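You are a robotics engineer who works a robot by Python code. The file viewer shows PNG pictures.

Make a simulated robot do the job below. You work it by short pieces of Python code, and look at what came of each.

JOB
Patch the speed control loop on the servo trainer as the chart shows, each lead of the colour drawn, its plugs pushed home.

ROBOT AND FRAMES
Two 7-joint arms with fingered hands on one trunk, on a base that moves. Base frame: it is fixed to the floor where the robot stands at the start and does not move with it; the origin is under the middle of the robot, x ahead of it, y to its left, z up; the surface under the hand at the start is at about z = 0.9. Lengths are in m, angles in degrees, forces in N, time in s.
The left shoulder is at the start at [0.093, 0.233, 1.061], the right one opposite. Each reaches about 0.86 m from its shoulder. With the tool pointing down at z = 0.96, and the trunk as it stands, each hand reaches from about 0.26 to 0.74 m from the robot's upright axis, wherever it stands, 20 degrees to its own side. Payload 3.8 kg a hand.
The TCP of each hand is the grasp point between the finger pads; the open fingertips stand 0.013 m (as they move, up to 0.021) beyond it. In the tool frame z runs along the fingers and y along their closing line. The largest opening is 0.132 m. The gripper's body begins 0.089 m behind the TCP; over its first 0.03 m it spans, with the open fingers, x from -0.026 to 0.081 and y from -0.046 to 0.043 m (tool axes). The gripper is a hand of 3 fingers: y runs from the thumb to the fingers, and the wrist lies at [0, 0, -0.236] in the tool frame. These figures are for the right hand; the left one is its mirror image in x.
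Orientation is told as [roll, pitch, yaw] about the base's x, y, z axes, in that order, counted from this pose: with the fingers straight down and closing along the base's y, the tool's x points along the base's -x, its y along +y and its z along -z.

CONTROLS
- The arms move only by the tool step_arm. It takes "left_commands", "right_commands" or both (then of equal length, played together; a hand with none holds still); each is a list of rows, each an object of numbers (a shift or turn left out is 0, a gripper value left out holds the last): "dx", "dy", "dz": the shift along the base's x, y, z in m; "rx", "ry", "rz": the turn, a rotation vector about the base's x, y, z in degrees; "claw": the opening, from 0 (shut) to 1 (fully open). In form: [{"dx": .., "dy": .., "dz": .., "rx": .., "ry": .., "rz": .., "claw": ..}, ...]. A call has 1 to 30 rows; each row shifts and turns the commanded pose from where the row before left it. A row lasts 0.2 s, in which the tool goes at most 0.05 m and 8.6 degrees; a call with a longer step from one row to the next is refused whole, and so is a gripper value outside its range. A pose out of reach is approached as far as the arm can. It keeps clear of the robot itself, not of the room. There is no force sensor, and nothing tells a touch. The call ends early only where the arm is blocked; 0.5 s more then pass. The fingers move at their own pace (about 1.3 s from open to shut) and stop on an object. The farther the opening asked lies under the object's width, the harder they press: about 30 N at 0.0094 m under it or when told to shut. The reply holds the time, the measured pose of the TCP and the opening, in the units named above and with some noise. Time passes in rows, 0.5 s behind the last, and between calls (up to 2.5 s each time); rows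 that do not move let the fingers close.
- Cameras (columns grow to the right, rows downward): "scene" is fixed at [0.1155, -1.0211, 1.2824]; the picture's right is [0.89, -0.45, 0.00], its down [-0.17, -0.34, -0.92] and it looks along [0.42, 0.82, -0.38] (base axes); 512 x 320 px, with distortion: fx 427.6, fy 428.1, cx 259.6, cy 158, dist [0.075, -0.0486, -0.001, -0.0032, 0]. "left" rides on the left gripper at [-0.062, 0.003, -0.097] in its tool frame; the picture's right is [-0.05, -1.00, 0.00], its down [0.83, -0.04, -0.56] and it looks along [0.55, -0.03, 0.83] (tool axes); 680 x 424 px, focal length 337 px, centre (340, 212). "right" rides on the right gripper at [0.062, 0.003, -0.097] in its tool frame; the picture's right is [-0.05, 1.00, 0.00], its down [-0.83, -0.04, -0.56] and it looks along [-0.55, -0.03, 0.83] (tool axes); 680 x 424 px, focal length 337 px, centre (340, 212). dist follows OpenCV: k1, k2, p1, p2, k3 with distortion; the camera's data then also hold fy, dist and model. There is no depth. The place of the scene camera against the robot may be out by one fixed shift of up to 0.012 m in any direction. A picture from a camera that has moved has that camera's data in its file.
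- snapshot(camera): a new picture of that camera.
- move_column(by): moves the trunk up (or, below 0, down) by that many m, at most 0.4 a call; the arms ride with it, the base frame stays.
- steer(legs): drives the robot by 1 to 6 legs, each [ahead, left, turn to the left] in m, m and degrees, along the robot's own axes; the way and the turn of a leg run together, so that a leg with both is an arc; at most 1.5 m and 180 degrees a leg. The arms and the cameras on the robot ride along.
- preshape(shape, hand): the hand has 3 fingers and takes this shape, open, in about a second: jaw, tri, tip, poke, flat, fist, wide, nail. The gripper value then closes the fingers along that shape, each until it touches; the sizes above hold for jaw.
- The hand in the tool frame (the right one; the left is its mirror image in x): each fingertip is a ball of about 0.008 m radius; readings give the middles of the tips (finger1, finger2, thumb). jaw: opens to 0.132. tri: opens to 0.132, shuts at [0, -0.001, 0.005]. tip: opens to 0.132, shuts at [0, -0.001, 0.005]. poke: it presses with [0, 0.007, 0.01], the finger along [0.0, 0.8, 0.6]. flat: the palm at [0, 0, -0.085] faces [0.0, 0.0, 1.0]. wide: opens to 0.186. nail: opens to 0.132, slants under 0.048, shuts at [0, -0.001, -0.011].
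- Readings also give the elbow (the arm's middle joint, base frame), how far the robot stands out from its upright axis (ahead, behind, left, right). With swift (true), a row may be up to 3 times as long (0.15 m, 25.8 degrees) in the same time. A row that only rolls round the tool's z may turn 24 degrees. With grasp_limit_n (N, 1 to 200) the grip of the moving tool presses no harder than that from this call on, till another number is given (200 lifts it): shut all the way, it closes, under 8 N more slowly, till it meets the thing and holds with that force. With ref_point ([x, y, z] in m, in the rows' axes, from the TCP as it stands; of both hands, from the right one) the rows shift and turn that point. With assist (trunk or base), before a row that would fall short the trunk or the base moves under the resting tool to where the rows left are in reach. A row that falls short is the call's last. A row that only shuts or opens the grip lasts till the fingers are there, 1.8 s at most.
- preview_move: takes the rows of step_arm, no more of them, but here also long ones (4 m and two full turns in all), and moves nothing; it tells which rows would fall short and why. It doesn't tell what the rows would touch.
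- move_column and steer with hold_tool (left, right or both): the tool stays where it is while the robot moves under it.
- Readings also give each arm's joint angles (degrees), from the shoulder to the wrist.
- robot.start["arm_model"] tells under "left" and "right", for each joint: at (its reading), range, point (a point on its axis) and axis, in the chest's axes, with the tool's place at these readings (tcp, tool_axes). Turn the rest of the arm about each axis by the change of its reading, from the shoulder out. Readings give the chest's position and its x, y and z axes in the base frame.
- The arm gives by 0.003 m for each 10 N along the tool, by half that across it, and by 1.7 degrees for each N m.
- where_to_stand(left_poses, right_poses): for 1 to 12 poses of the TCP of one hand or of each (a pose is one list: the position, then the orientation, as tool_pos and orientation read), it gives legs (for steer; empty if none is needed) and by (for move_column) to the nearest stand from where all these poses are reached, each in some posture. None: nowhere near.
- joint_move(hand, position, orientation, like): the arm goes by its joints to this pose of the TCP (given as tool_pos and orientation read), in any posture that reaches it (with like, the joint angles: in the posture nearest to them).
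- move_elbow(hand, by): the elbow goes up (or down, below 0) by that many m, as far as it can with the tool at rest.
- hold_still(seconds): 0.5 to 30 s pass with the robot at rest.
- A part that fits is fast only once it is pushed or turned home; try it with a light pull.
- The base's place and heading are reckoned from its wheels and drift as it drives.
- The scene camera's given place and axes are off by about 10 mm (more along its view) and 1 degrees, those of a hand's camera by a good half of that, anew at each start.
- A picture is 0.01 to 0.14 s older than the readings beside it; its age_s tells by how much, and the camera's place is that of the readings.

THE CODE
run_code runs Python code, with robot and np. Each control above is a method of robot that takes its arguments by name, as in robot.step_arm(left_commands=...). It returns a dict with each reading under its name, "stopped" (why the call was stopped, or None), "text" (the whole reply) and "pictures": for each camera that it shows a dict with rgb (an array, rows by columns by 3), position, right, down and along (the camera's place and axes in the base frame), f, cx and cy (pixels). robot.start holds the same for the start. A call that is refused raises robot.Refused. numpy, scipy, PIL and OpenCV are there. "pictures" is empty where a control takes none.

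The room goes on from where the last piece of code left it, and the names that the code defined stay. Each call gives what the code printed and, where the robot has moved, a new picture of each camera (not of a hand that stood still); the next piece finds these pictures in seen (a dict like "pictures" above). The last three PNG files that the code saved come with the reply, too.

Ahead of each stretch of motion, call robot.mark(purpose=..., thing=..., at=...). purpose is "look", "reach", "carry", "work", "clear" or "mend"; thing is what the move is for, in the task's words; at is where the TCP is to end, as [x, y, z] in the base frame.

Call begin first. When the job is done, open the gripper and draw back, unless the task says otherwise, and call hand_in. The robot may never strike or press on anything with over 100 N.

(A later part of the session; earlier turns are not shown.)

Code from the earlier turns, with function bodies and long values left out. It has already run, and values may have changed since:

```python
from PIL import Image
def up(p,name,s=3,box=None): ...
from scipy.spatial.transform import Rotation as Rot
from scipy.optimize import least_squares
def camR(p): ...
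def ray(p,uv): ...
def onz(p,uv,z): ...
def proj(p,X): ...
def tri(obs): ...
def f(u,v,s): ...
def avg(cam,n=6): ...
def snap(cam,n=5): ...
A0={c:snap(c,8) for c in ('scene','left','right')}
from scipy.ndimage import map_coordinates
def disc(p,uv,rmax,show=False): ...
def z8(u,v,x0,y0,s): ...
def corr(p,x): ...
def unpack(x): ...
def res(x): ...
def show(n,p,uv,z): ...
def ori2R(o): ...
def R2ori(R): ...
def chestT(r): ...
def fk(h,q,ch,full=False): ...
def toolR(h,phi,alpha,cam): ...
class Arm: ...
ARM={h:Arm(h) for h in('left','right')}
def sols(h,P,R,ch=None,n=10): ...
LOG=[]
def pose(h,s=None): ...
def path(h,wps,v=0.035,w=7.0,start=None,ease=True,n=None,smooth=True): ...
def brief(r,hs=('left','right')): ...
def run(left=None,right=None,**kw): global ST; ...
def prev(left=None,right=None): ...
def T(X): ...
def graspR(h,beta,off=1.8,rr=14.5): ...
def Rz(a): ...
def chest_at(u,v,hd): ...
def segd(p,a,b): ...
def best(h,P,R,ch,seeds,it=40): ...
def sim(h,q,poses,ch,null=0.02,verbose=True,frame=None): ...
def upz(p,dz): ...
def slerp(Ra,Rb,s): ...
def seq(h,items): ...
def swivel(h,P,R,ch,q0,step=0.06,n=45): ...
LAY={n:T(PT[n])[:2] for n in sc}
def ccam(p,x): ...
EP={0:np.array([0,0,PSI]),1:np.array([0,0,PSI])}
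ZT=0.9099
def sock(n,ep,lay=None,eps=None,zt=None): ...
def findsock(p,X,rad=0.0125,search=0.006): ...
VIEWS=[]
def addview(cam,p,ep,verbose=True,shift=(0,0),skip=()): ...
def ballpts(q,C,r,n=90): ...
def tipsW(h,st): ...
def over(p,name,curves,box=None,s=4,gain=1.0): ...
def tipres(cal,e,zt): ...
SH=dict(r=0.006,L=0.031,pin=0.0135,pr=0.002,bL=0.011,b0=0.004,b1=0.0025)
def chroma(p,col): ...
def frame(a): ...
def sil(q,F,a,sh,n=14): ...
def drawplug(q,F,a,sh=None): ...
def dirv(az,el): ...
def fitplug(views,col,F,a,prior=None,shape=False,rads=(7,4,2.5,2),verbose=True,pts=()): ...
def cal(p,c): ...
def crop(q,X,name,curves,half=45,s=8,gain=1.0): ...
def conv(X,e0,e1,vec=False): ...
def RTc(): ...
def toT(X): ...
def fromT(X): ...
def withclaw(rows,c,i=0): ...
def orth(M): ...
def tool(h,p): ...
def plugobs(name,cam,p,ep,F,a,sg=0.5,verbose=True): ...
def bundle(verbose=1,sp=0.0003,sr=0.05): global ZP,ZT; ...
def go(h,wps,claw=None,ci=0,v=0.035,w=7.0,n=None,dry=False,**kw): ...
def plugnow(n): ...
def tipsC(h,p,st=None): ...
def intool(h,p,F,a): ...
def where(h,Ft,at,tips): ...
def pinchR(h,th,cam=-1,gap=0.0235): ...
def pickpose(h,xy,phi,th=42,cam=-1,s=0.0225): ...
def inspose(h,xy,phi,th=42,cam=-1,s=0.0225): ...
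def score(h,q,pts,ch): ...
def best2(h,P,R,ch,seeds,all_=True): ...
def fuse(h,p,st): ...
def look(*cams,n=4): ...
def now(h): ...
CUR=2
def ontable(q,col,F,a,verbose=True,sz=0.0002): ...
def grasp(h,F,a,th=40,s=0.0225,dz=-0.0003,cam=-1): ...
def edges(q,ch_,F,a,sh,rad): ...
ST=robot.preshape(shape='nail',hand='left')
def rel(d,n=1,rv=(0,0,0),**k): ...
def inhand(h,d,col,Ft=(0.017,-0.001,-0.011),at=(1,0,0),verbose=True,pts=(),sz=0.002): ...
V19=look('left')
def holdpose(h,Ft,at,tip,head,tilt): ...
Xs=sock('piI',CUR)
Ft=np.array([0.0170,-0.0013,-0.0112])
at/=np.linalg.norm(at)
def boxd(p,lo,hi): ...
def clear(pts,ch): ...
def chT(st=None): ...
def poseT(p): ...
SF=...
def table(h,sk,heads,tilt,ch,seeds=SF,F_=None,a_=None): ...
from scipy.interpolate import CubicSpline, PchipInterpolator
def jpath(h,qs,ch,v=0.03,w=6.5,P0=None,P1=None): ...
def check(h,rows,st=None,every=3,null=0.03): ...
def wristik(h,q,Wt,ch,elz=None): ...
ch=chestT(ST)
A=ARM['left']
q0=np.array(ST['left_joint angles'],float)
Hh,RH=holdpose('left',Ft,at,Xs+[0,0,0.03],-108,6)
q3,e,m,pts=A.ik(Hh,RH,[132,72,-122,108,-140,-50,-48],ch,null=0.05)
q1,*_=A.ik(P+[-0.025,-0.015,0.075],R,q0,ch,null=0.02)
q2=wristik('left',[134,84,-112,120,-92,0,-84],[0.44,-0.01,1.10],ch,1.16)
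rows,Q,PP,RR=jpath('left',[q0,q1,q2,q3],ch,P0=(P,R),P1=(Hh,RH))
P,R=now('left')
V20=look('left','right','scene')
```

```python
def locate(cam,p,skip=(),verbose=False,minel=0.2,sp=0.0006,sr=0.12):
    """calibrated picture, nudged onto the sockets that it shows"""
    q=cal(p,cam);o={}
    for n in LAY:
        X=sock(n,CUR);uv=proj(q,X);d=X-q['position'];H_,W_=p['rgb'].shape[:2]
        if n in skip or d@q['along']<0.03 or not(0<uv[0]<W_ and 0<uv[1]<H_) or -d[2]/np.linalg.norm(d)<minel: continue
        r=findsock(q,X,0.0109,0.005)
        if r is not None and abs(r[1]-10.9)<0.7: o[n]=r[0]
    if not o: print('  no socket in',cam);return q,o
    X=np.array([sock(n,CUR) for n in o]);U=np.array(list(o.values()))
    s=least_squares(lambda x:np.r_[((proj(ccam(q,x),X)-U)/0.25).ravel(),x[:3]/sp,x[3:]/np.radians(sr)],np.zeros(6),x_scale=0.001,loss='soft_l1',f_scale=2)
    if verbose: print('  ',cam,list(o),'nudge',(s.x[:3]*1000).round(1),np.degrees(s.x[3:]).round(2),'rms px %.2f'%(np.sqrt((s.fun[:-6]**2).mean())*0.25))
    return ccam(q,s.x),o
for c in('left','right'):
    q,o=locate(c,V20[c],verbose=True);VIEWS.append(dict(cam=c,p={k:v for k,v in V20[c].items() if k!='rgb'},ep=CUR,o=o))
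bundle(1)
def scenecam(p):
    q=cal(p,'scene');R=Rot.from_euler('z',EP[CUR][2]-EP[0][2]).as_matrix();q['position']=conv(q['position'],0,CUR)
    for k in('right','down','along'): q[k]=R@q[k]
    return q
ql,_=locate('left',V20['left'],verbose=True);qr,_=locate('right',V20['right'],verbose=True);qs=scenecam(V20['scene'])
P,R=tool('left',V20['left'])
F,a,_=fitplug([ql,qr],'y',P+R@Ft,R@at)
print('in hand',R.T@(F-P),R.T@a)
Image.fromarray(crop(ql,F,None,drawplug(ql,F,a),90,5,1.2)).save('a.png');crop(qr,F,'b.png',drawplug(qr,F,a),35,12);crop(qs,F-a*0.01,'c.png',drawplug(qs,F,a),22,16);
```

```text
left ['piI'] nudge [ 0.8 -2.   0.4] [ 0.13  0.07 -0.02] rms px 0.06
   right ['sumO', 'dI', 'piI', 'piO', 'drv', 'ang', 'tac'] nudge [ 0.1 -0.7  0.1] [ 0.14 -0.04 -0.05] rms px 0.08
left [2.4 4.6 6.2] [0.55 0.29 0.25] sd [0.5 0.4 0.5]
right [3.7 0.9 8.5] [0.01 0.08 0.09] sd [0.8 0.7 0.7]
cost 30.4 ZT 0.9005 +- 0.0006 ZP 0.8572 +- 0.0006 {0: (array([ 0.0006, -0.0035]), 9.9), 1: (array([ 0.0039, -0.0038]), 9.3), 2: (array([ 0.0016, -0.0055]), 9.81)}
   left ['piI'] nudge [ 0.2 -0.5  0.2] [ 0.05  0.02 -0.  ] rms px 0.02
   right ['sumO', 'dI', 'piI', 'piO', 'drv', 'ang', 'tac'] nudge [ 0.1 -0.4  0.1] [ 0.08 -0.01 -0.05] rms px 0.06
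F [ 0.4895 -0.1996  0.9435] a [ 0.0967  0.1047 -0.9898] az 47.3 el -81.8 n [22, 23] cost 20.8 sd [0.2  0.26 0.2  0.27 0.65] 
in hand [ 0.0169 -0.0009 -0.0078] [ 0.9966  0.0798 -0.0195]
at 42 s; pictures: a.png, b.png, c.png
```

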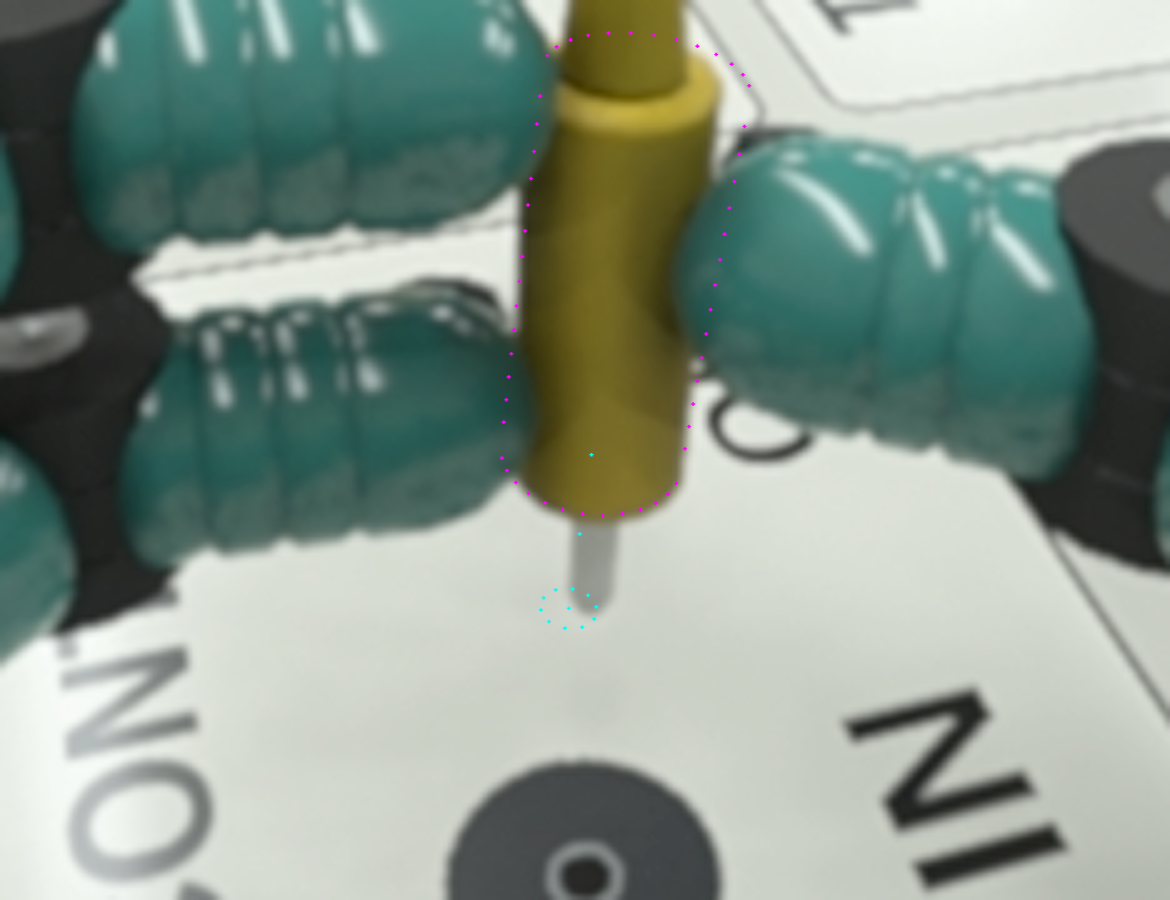

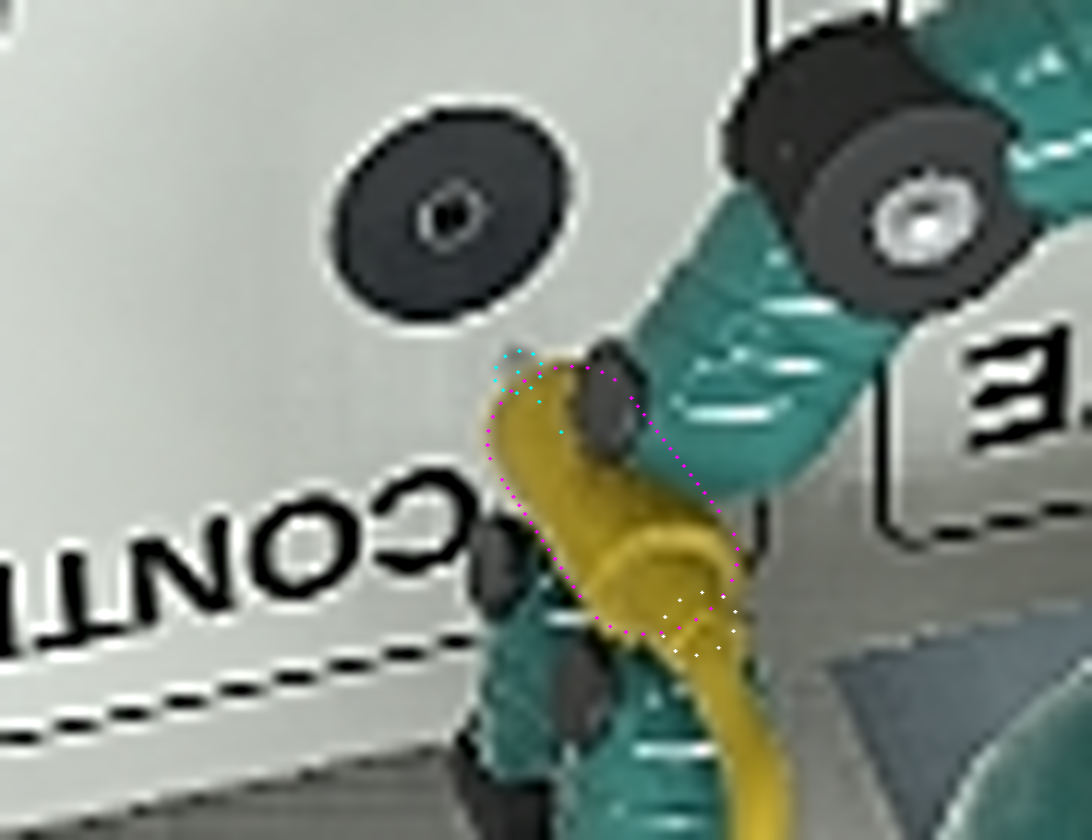

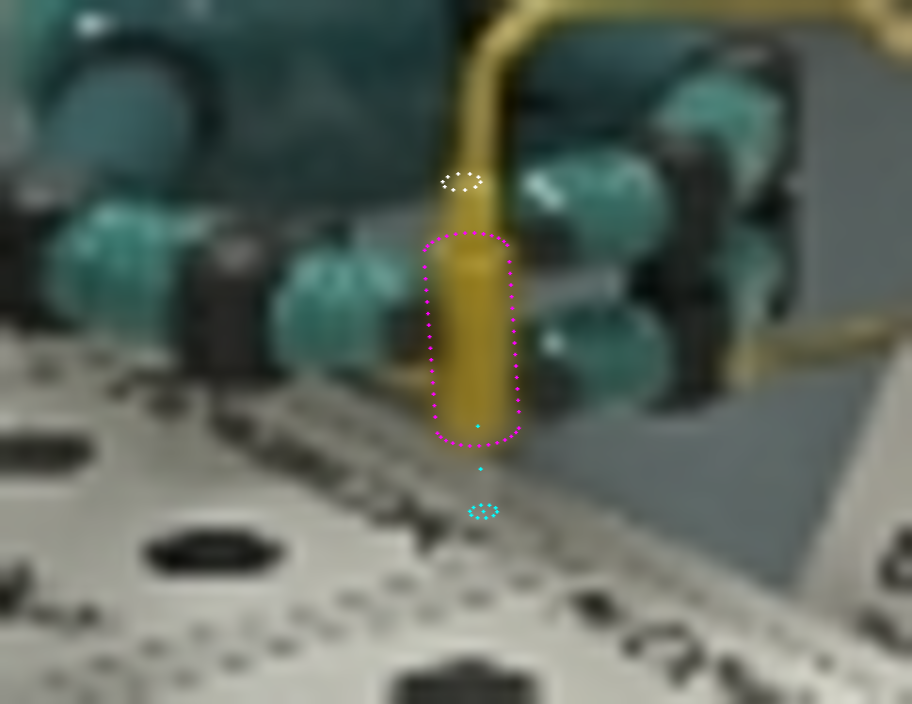

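```python
SH.update(b0=0.00385,b1=0.00275,pr=0.0019)
def sil2(q,F,a,sh):
    P,N,k=sil(q,F,a,sh,12);kind=[0]*len(P);P,N,k=list(P),list(N),list(k)
    v=q['position']-F;w=v-(v@a)*a;D=np.linalg.norm(w);e1=w/D;e2=np.cross(a,e1);cot=(v@a)/D
    for sg in(1,-1):
        for s in np.linspace(0.15,0.9,6):
            r=sh['b0']+(sh['b1']-sh['b0'])*s;t0=np.arccos(r/D);d=np.cos(t0)*e1+sg*np.sin(t0)*e2
            P.append(F-a*(sh['L']+sh['bL']*s)+r*d);N.append(d);kind.append(0);k.append(s*sh['bL']>abs(cot)*np.sqrt(sh['r']**2-r*r)+0.0008)
        for s in np.linspace(0.003,0.012,7):
            P.append(F+a*s+sg*sh['pr']*e2);N.append(sg*e2);kind.append(1);k.append(s>abs(cot)*0.0058+0.001)
    C=F+a*(sh['pin']-sh['pr']);d=C-q['position'];d/=np.linalg.norm(d);f1=a-(a@d)*d;f1/=np.linalg.norm(f1);f2=np.cross(d,f1)
    for t in np.radians([-60,-35,-12,12,35,60]):
        n=np.cos(t)*f1+np.sin(t)*f2;P.append(C+n*sh['pr']);N.append(n);kind.append(1);k.append(0.0121+0.0019*np.hypot(1,cot)>abs(cot)*0.006+0.002)
    return np.array(P),np.array(N),np.array(k,bool),np.array(kind)
def edges2(q,ch_,F,a,sh,rad,occ,usepin):
    P,N,keep,kind=sil2(q,F,a,sh);u=proj(q,P);nn=proj(q,P+N*1e-4)-u;nn/=np.linalg.norm(nn,axis=1)[:,None]
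    im=q['rgb'].astype(float);gray=im.mean(2);H_,Wd=gray.shape;E=np.zeros_like(u);W=np.zeros(len(u))
    for i in range(len(u)):
        if not keep[i] or not(2<u[i,0]<Wd-3 and 2<u[i,1]<H_-3) or(kind[i] and not usepin) or(P[i,2]<ZT+0.0005 and kind[i] and F[2]>ZT-0.002): continue
        d=P[i]-q['position'];d/=np.linalg.norm(d)
        if any(np.linalg.norm(np.cross(C-q['position'],d))<r for C,r in occ): continue
        rr=min(rad,3.5) if kind[i] else rad;ts=np.arange(-rr-2,rr+2.01,0.2);pts=u[i]+ts[:,None]*nn[i]
        v=map_coordinates(gray/255 if kind[i] else ch_,pts.T[::-1],order=1,mode='nearest');g=-np.convolve(np.gradient(v),np.ones(5)/5,'same');g[:8]=g[-8:]=0
        if kind[i]:
            j=np.argmax(np.abs(g)*np.exp(-(ts/(rr*1.2))**2));sgn=np.sign(g[j]);g=g*sgn;v=v*sgn
        else: j=np.argmax(g)
        drop=v[max(j-10,0)]-v[min(j+10,len(v)-1)]
        if drop<(0.04 if kind[i] else 0.10): continue
        w=np.clip(g-0.4*g[j],0,None);w[np.abs(np.arange(len(ts))-j)>12]=0
        E[i]=u[i]+nn[i]*(ts*w).sum()/w.sum();o=np.clip((E[i]+3*nn[i]).round().astype(int),0,[Wd-1,H_-1]);R_,G_,B_=im[o[1],o[0]]
        if (G_-R_)/(G_+12)>0.27 and (B_-R_)/(B_+12)>0.15: continue
        W[i]=min(1,drop/(0.1 if kind[i] else 0.3))
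    return E,nn,W
def occl(h,p,st=None):
    P,R=tool(h,p);t=tipsC(h,p,st);return [(C,0.0086) for C in t]+[(C+R@[0,-0.003*np.sign(y[1]),0.008],0.0052) for C,y in zip(t,(st or ST)[h+'_fingertips'])]
def fit2(views,col,F,a,occ=(),prior=None,rads=(6,4,2.5,2,1.5),verbose=True,pins=None,pts=(),bias=True):
    chs=[chroma(q,col) for q in views];F=np.array(F,float);a=np.array(a,float)/np.linalg.norm(a);pins=pins or [True]+[False]*(len(views)-1);b=np.zeros(len(views))
    for rad in rads:
        ed=[edges2(q,c,F,a,SH,rad,occ,u) for q,c,u in zip(views,chs,pins)];e1,e2=frame(a)
        def un(x): aa=a+e1*x[3]/30+e2*x[4]/30;return F+x[:3]/1000,aa/np.linalg.norm(aa)
        def rs(x):
            F2,a2=un(x);r=[]
            for k,(q,(E,nn,W)) in enumerate(zip(views,ed)):
                P,_,_,kind=sil2(q,F2,a2,SH);r.append((((proj(q,P)-E)*nn).sum(1)+x[5+k]*(kind==0))*W/0.4)
            for q,uv,s,sg in pts: r.append((proj(q,F2+a2*s)-uv)/sg)
            if prior: r.append(np.atleast_1d(prior(F2,a2)))
            r.append(x[:5]/30);r.append(x[5:]/(0.25 if bias else 0.01))
            return np.concatenate(r)
        s=least_squares(rs,np.r_[np.zeros(5),b],loss='soft_l1' if rad>3 else 'cauchy',f_scale=max(1.0,rad/2.5));F,a=un(s.x);b=s.x[5:]
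    if verbose:
        sd=np.sqrt(np.diag(np.linalg.pinv(s.jac.T@s.jac)))
        print('F',F,'a',a,'n',[int((W>0).sum()) for E,n_,W in ed],'cost %.1f'%s.cost,'sd',sd[:5].round(2),'bias',b.round(2))
    global LASTED;LASTED=ed
    return F,a
def draw2(q,F,a,ed=None):
    P,N,k,kind=sil2(q,F,a,SH);o=[proj(q,P[k])]
    if ed is not None and (ed[2]>0).any(): o.append((ed[0][ed[2]>0],(0,255,0)))
    return o
def pair(name,items,H=640):
    ims=[]
    for q,X,cv,half in items:
        u=proj(q,X);im=over(q,None,cv,(u[0]-half*0.9,u[1]-half,u[0]+half*0.9,u[1]+half),H/(2*half),1.2)
        ims.append(np.pad(im[:H],((0,max(0,H-im.shape[0])),(0,4),(0,0))))
    Image.fromarray(np.hstack(ims)).save(name)
oc=occl('left',V20['left'])
F,a=fit2([ql,qr],'y',P+R@[0.017,-0.001,-0.009],R@at,oc)
print('in hand',R.T@(F-P),R.T@a)
pair('a.png',[(ql,F-a*.012,draw2(ql,F,a,LASTED[0]),85),(qr,F-a*.012,draw2(qr,F,a,LASTED[1]),22)],800)
F_,a_=fit2([ql],'y',F,a,oc);print('left only',R.T@(F_-P),R.T@a_)
q=cal(V19['left'],'left');P_,R_=tool('left',V19['left']);F_,a_=fit2([q],'y',P_+R_@Ft,R_@at,occl('left',V19['left'],V19['st']));print('before carry',R_.T@(F_-P_),R_.T@a_)
```

```text
F [ 0.4892 -0.1994  0.9436] a [ 0.0266  0.0804 -0.9964] n [35, 10] cost 16.7 sd [0.08 0.17 0.2  0.1  0.27] bias [-1.08  0.07]
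in hand [ 0.0168 -0.0012 -0.008 ] [0.9998 0.0139 0.0152]
F [ 0.4893 -0.1989  0.9442] a [ 0.0257  0.0735 -0.997 ] n [35] cost 14.1 sd [0.23 1.41 1.39 0.33 0.93] bias [-1.17]
left only [ 0.0163 -0.0012 -0.0086] [0.9997 0.014  0.0222]
F [0.5421 0.1144 0.887 ] a [-0.8058  0.589   0.0614] n [35] cost 9.4 sd [0.67 0.5  0.89 0.7  1.01] bias [-0.09]
before carry [ 0.0174 -0.0013 -0.01  ] [ 0.9985 -0.0119 -0.054 ]
at 42 s; pictures: a.png
```

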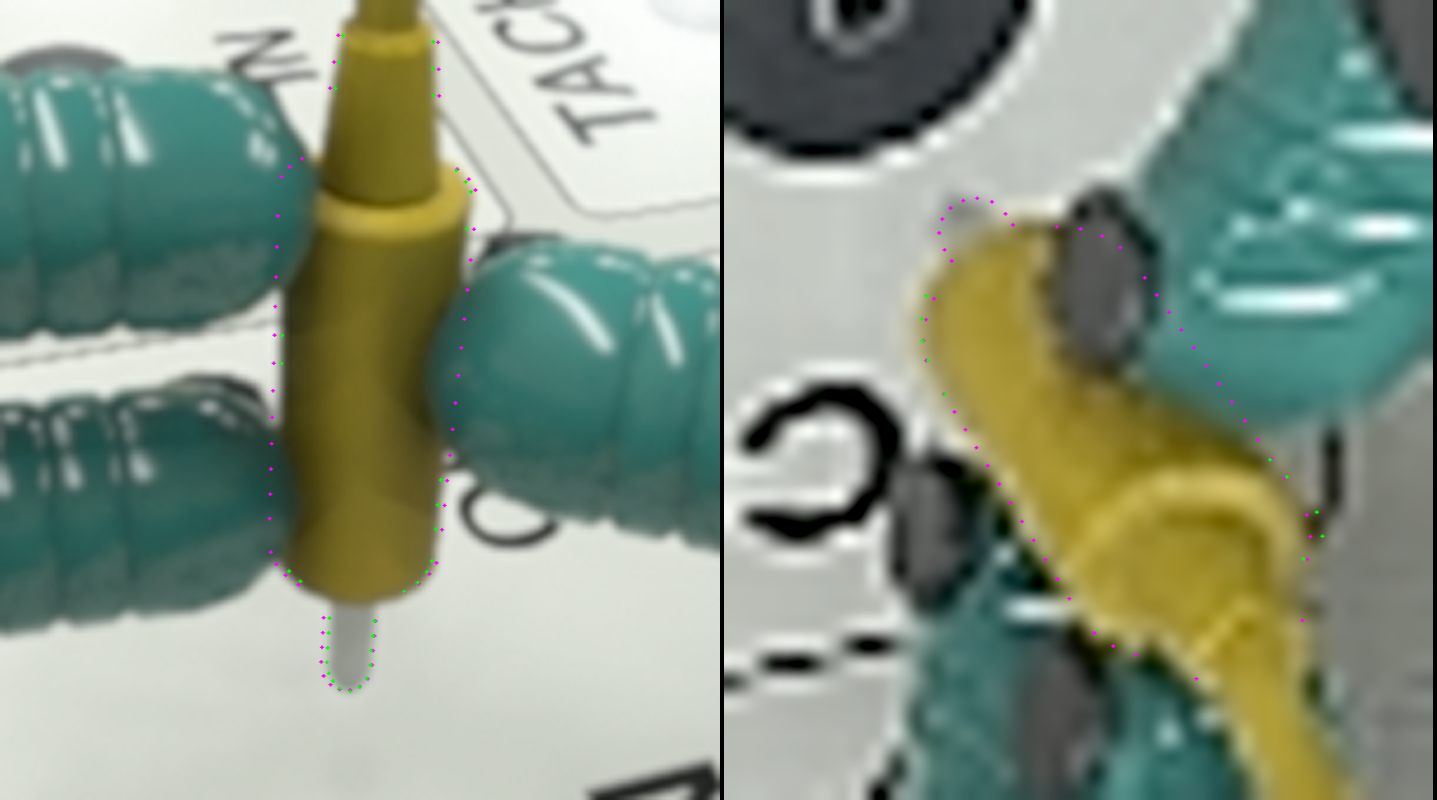

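```python
Ft,at=R.T@(F-P),R.T@a
def aimrows(h,P,R,F,a,tip,head,tilt,v=0.012,w=3):
    """rows that take the measured pin to tip, with the pin leaning tilt in the hand's heading only"""
    P1,R1=holdpose(h,R.T@(F-P),R.T@a,tip,head,tilt);return path(h,[(P1,R1)],v=v,w=w,start=(P,R))
def measure(h,col,sk,other=True,show=True,rads=(5,3,2,1.5),skip=(),shift=None):
    global Ft,at
    o='right' if h=='left' else 'left';d=look(h,o) if other else look(h)
    qs_=[locate(h,d[h],skip=skip,verbose=show)[0]]+([locate(o,d[o],skip=skip)[0]] if other else [])
    P,R=tool(h,d[h]);F0=P+R@Ft+(qs_[0]['position']-cal(d[h],h)['position'])+(0 if shift is None else np.array(shift));a0=R@at
    pr=(lambda F,a:np.r_[(F-F0)/0.003,(a-a0)/0.05]) if other else (lambda F,a:np.r_[(F-F0)/0.003,(a-a0)/0.05,(F-F0)@R[:,2]/0.0004,(a-a0)@R[:,2]/0.01])
    F,a=fit2(qs_,col,F0,a0,occl(h,d[h]),prior=pr,rads=rads,verbose=show)
    Ft,at=R.T@(F-P-(qs_[0]['position']-cal(d[h],h)['position'])),R.T@a
    X=sock(sk,CUR);tip=F+a*SH['pin'];cross=F+a*(F[2]-ZT)/-a[2]
    print('tip-hole mm',((tip-X)*1000).round(1),'axis at panel',((cross-X)[:2]*1000).round(1),'gap %.1f'%((F[2]-ZT)*1000),'lean',np.degrees(a[:2]).round(1),'| in hand',(Ft*1000).round(1),at.round(3))
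    if show:
        t=np.linspace(0,2*np.pi,16,endpoint=False);ring=X+0.0109*np.c_[np.cos(t),np.sin(t),0*t]
        pair('a.png',[(q,F-a*.006,draw2(q,F,a,e)+[(proj(q,np.vstack([ring,X])),(0,255,255))],0.03*337/np.linalg.norm(F-q['position'])) for q,e in zip(qs_,LASTED)],760)
    return d,P,R,F,a
Xs=sock('piI',CUR)
run(left=aimrows('left',P,R,F,a,Xs+[0,0,0.0025],-108,5))
d,P,R,F,a=measure('left','y','piI')
```

```text
t 43.7 stopped None chest [0.0687, -0.2167, 1.0494] base [0.0224, -0.2135, -2.1]
left [0.4881, -0.2062, 0.9338] [-8.0, -84.1, -89.9] w 0.0073 tips [[-0.0121, 0.0093, -0.0126], [0.0122, 0.0112, -0.0113], [0.0002, -0.0139, -0.0117]] q [127.0, 72.8, -121.3, 108.6, -143.2, -48.2, -45.2] elbow [0.3679, 0.2131, 1.1338]
   left ['piI', 'drv', 'ang', 'tac'] nudge [-0.7 -0.2 -0.3] [ 0.05 -0.05  0.01] rms px 0.08
F [ 0.4897 -0.1962  0.9176] a [ 0.0117  0.0908 -0.9958] n [29, 10] cost 14.5 sd [0.08 0.23 0.22 0.1  0.24] bias [-1.1   0.13]
tip-hole mm [ 0.6 -0.5  3.2] axis at panel [ 0.6 -0.2] gap 17.2 lean [0.7 5.2] | in hand [17. -1. -8.] [1.    0.013 0.011]
at 44 s; pictures: scene, left, a.png
```

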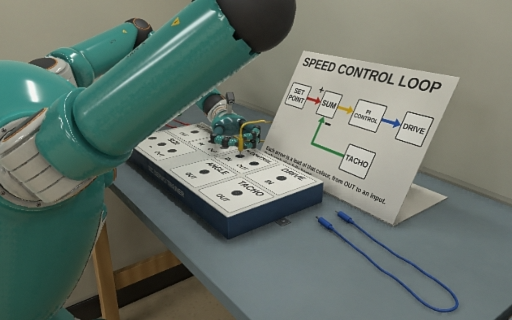

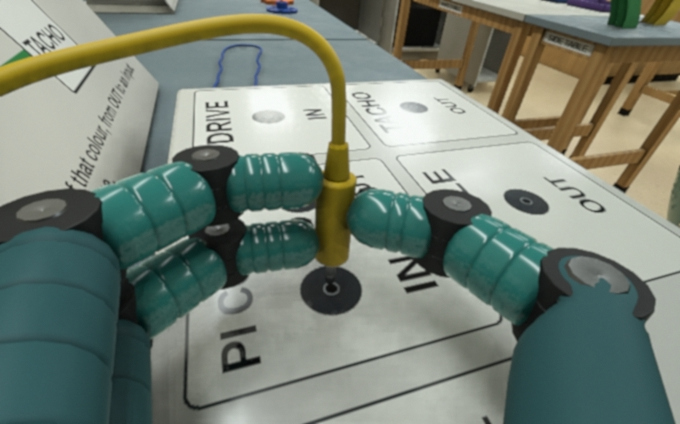

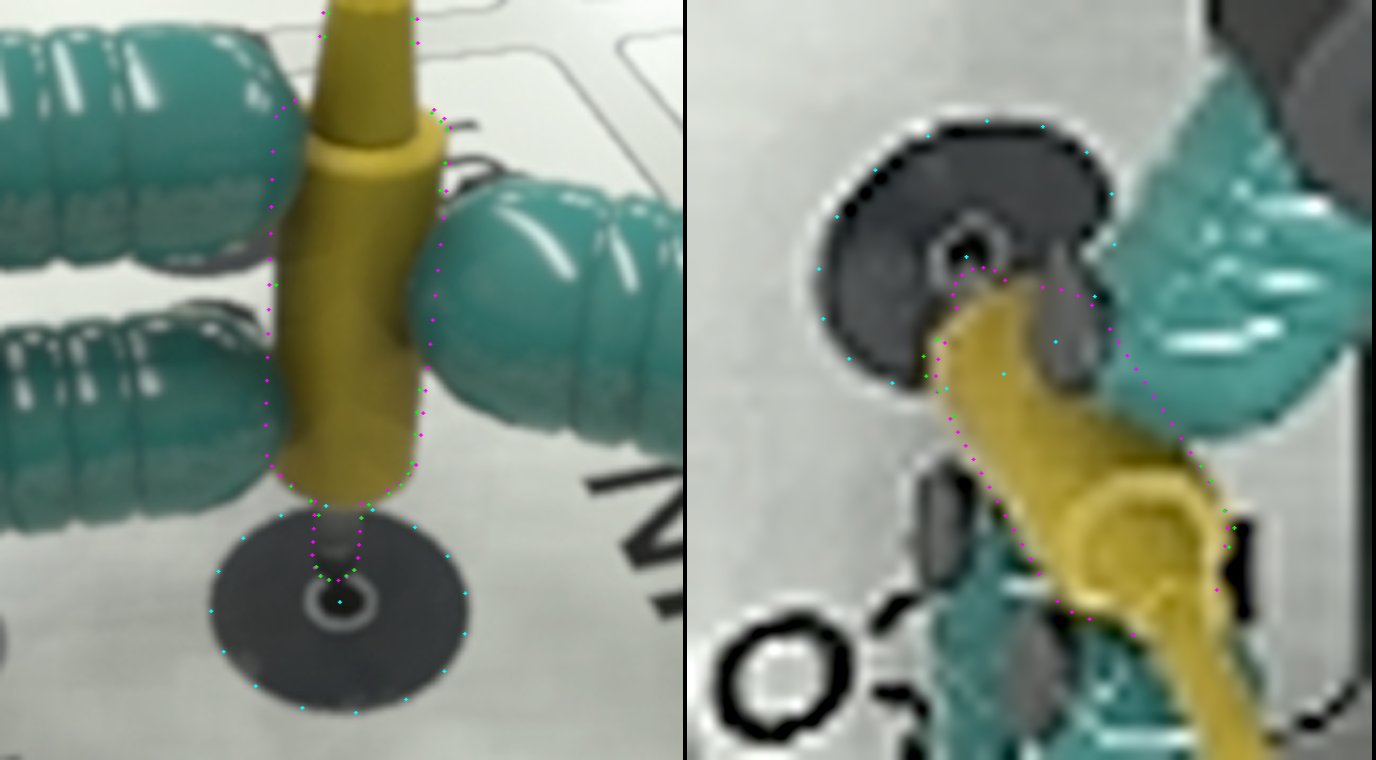

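```python
robot.mark(purpose='work',thing='yellow plug into PI CONTROL IN',at=(P+[0,0,-0.017]).tolist())
run(left=rel([-0.0006,0.0002,-0.002])+rel([0,0.0002,-0.0082],3))
d,P,R,F,a=measure('left','y','piI')
```

```text
t 44.8 stopped None chest [0.0685, -0.2167, 1.0495] base [0.0224, -0.2135, -2.1]
left [0.4872, -0.2032, 0.9258] [-7.8, -84.3, -90.0] w 0.0066 tips [[-0.0116, 0.0103, -0.0116], [0.0122, 0.0112, -0.0113], [-0.0001, -0.0137, -0.0116]] q [125.7, 72.4, -121.1, 108.2, -143.1, -48.3, -46.3] elbow [0.3692, 0.2158, 1.1278]
   left ['piI', 'drv', 'ang', 'tac'] nudge [-0.2 -1.6  0.9] [-0.01  0.02  0.06] rms px 0.07
F [ 0.4891 -0.1963  0.9098] a [ 0.0226  0.1104 -0.9936] n [23, 10] cost 11.2 sd [0.18 0.29 0.21 0.19 0.6 ] bias [-0.78 -0.05]
tip-hole mm [ 0.1 -0.3 -4.6] axis at panel [-0.  -0.8] gap 9.3 lean [1.3 6.3] | in hand [16.7 -0.6 -7.4] [ 1.     0.021 -0.014]
at 45 s; pictures: scene, left, a.png
```

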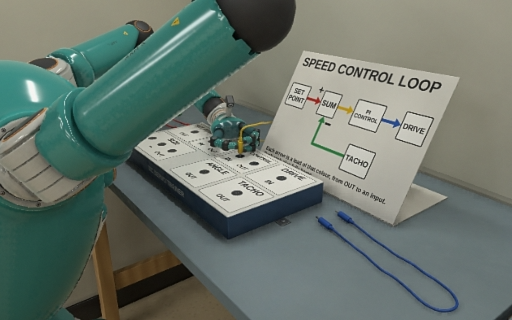

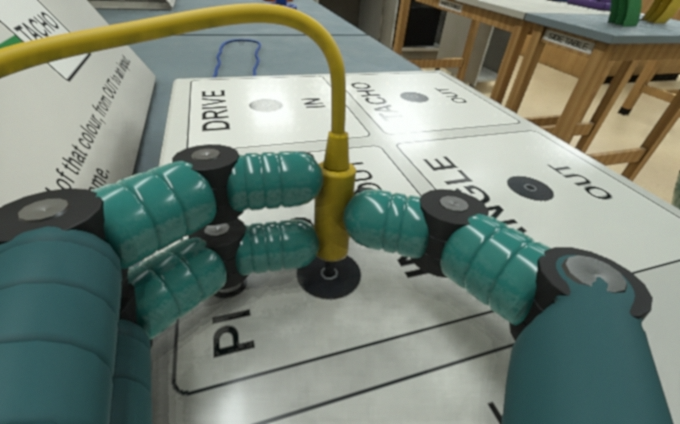

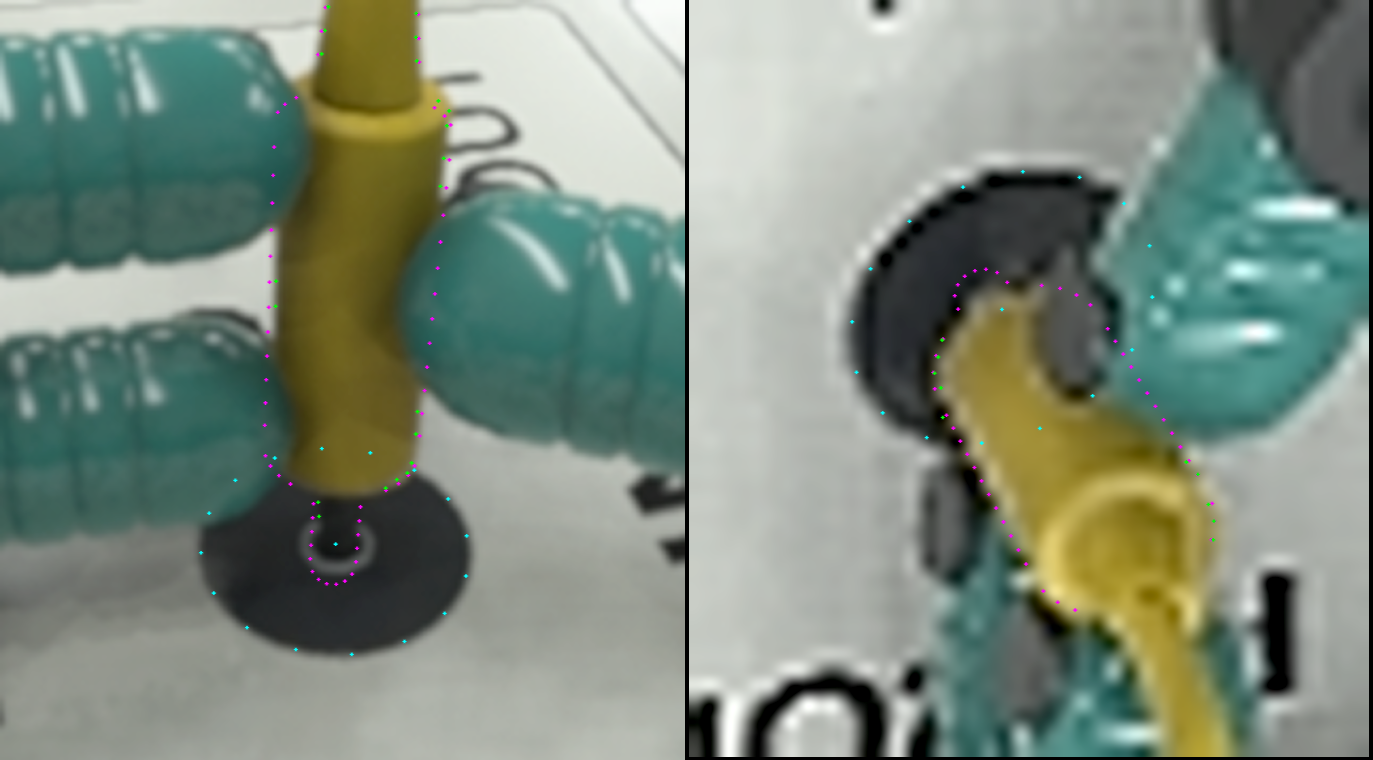

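```python
def rimpts(q,F,a):
    v=q['position']-F;w=v-(v@a)*a;e1=w/np.linalg.norm(w);e2=np.cross(a,e1);B=F-a*SH['L'];t=np.radians(np.linspace(-50,50,9))
    D=np.cos(t)[:,None]*e1+np.sin(t)[:,None]*e2;return B+D*(SH['r']-0.0002)+a*0.0002,D
_sil2=sil2
def sil2(q,F,a,sh):
    P,N,k,kind=_sil2(q,F,a,sh);P2,D=rimpts(q,F,a)
    return np.vstack([P,P2]),np.vstack([N,D+a]),np.r_[k,np.full(9,bool(a[2]<-0.8))],np.r_[kind,np.full(9,2)]
def edges2(q,ch_,F,a,sh,rad,occ,usepin):
    P,N,keep,kind=sil2(q,F,a,sh);u=proj(q,P);nn=proj(q,P+N*1e-4)-u;nn/=np.linalg.norm(nn,axis=1)[:,None]
    im=q['rgb'].astype(float);gray=im.max(2);H_,Wd=gray.shape;E=np.zeros_like(u);W=np.zeros(len(u));pxmm=q['f']/np.linalg.norm(F-q['position'])/1000
    for i in range(len(u)):
        kd=kind[i]
        if not keep[i] or not(2<u[i,0]<Wd-3 and 2<u[i,1]<H_-3) or(kd==1 and(not usepin or(P[i,2]<ZT+0.003 and F[2]>ZT-0.002))): continue
        d=P[i]-q['position'];D=np.linalg.norm(d);d/=D
        if any(np.linalg.norm(np.cross(C-q['position'],d))<r and (C-q['position'])@d<D+0.012 for C,r in occ): continue
        rr=min(rad,3.5) if kd==1 else min(rad,max(1.5,rad*pxmm/2));ts=np.arange(-rr-2,rr+2.01,0.2);pts=u[i]+ts[:,None]*nn[i]
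        v=map_coordinates(gray/255 if kd else ch_,pts.T[::-1],order=1,mode='nearest');g=-np.convolve(np.gradient(v),np.ones(5)/5,'same');g[:8]=g[-8:]=0
        if kd==1: j=np.argmax(np.abs(g)*np.exp(-(ts/(rr*1.2))**2));sgn=np.sign(g[j]);g=g*sgn;v=v*sgn
        else: j=np.argmax(g)
        drop=v[max(j-10,0)]-v[min(j+10,len(v)-1)]
        if drop<(0.04 if kd else 0.10): continue
        w=np.clip(g-0.4*g[j],0,None);w[np.abs(np.arange(len(ts))-j)>12]=0
        if w.sum()<=0: continue
        E[i]=u[i]+nn[i]*(ts*w).sum()/w.sum();o=np.clip((E[i]+min(3,1.5*pxmm+0.7)*nn[i]).round().astype(int),0,[Wd-1,H_-1]);R_,G_,B_=im[o[1],o[0]]
        if (G_-R_)/(G_+12)>0.27 and (B_-R_)/(B_+12)>0.15 and ch_[o[1],o[0]]<0.1 and kd!=2 and pxmm>1.8: continue
        if kd==2 and ch_[o[1],o[0]]<0.15: continue
        W[i]=min(1,drop/(0.1 if kd else 0.3))*(0.6 if kd==2 else 1)
    return E,nn,W
d,P,R,F,a=measure('left','y','piI',rads=(8,6,4,2.5,2))
```

```text
left ['piI', 'drv', 'ang', 'tac'] nudge [-0.2 -1.6  0.9] [-0.02  0.02  0.05] rms px 0.07
F [ 0.4887 -0.1966  0.9116] a [ 0.0136  0.1197 -0.9927] n [32, 26] cost 17.3 sd [0.12 0.28 0.13 0.13 0.38] bias [-1.36 -0.06]
tip-hole mm [-0.4 -0.4 -2.8] axis at panel [-0.5 -0.8] gap 11.1 lean [0.8 6.9] | in hand [14.9 -1.  -7.3] [ 1.     0.011 -0.022]
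at 45 s; pictures: a.png
```

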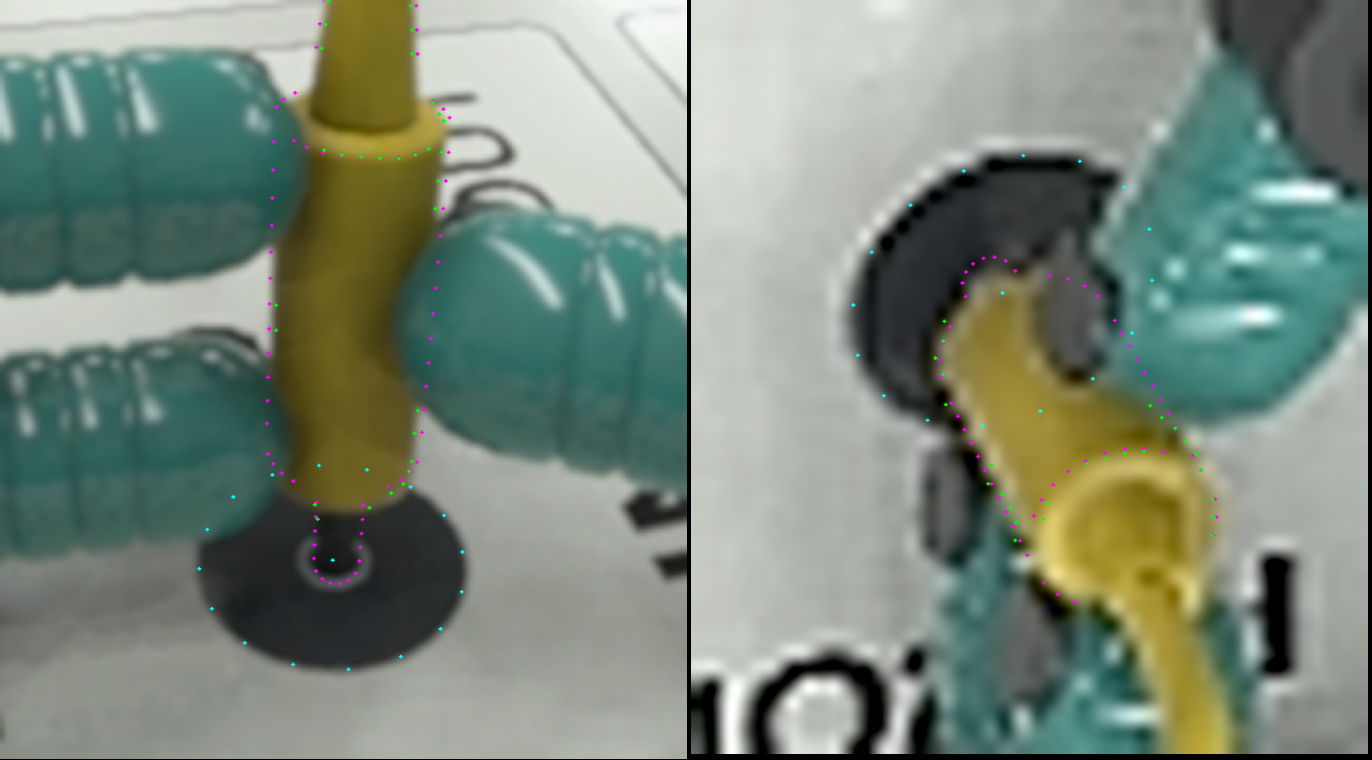

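```python
run(left=[{'claw':0.0}],grasp_limit_n=15)
d,P,R,F,a=measure('left','y','piI',rads=(8,6,4,2.5,2))
```

```text
t 45.5 stopped None chest [0.0685, -0.2167, 1.0495] base [0.0224, -0.2135, -2.1]
left [0.4873, -0.2032, 0.9258] [-7.6, -84.1, -90.3] w 0.0057 tips [[-0.0116, 0.0103, -0.0116], [0.0115, 0.01, -0.011], [0.0005, -0.012, -0.0121]] q [125.7, 72.4, -121.1, 108.2, -143.2, -48.3, -46.3] elbow [0.3692, 0.2158, 1.1278]
   left ['piI', 'drv', 'ang', 'tac'] nudge [-0.2 -1.5  0.8] [ 0.06 -0.01  0.04] rms px 0.06
F [ 0.4889 -0.196   0.9114] a [ 0.0077  0.1336 -0.991 ] n [29, 23] cost 14.4 sd [0.18 0.31 0.13 0.14 0.39] bias [-1.24  0.05]
tip-hole mm [-0.3  0.3 -2.9] axis at panel [-0.4 -0.1] gap 11.0 lean [0.4 7.7] | in hand [15.  -1.  -7.7] [ 0.999  0.003 -0.033]
at 45 s; pictures: scene, a.png
```

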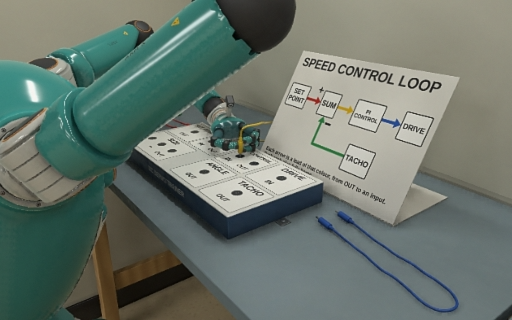

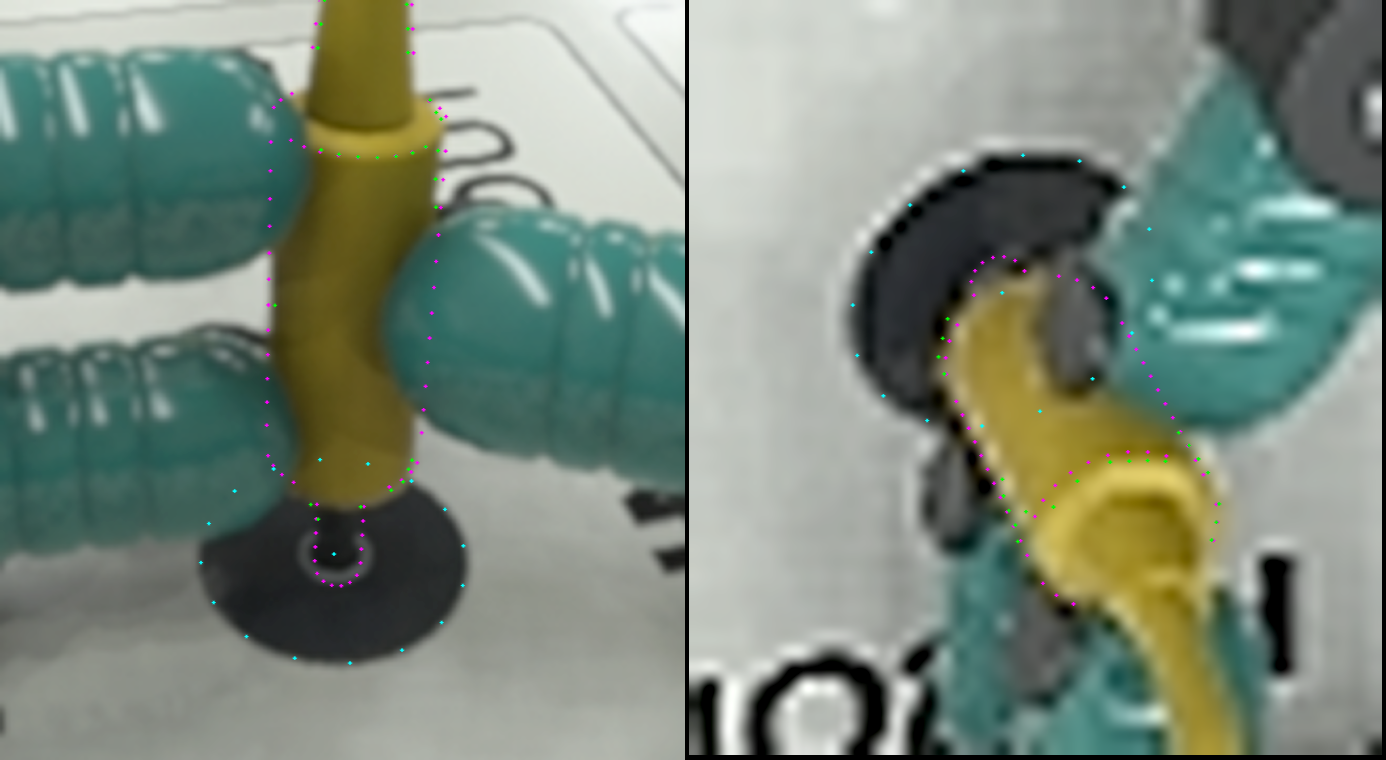

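```python
def rings(q,P,R,spec):
    t=np.linspace(0,2*np.pi,40,endpoint=False);cols=[(255,0,255),(0,255,255),(255,255,0),(255,0,0)]
    return [(proj(q,P+(np.c_[r*np.cos(t),r*np.sin(t),z+0*t])@R.T),cols[i%4]) for i,(z,r) in enumerate(spec)]
spec=[(-0.14,0.035),(-0.18,0.04),(-0.236,0.045)]
d2=look('scene',n=8);qs=scenecam(d2['scene']);u=proj(qs,P+R@[0,0,-0.16])
i1=over(qs,None,rings(qs,P,R,spec),(u[0]-35,u[1]-35,u[0]+35,u[1]+35),10,1.2)
qr=cal(d['right'],'right');u=proj(qr,P+R@[0,0,-0.16]);print(u)
i2=over(qr,None,rings(qr,P,R,spec),(580,100,680,240),5,1.2)
Image.fromarray(np.hstack([i1[:700],i2[:700]])).save('a.png')
q=cal(A0['scene'],'scene');print(len(LOG))
```

```text
[631.9518 179.6738]
28
at 45 s; pictures: a.png
```

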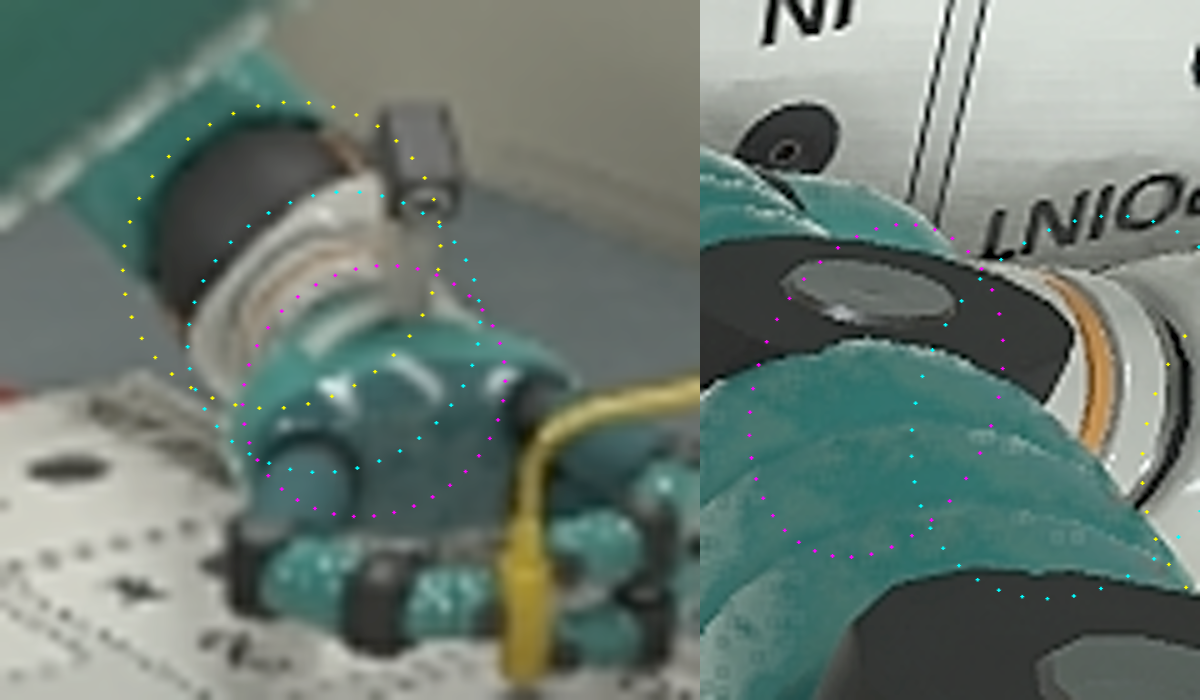

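```python
bk=-R[:,2].copy();bk[2]=0;bk/=np.linalg.norm(bk)
run(left=rel(bk*0.0015+[0,0,-0.0045],3))
d,P,R,F,a=measure('left','y','piI',rads=(8,6,4,2.5,2))
```

```text
t 46.6 stopped None chest [0.0683, -0.2168, 1.0495] base [0.0224, -0.2136, -2.1]
left [0.4875, -0.2036, 0.9226] [-6.8, -84.3, -91.0] w 0.0052 tips [[-0.0116, 0.0103, -0.0116], [0.0115, 0.01, -0.011], [0.0005, -0.012, -0.0121]] q [125.1, 72.3, -121.0, 107.9, -143.3, -48.7, -46.7] elbow [0.3678, 0.2124, 1.1246]
   left ['piI', 'drv', 'ang', 'tac'] nudge [-0.3 -0.7 -0. ] [-0.    0.05  0.07] rms px 0.06
F [ 0.4888 -0.1942  0.9081] a [ 0.0105  0.1299 -0.9915] n [27, 22] cost 13.3 sd [0.14 0.23 0.13 0.1  0.27] bias [-1.13  0.09]
tip-hole mm [-0.4  2.  -6.2] axis at panel [-0.4  1.2] gap 7.7 lean [0.6 7.4] | in hand [15.1 -1.4 -8.1] [ 0.999  0.005 -0.032]
at 47 s; pictures: scene, left, a.png
```

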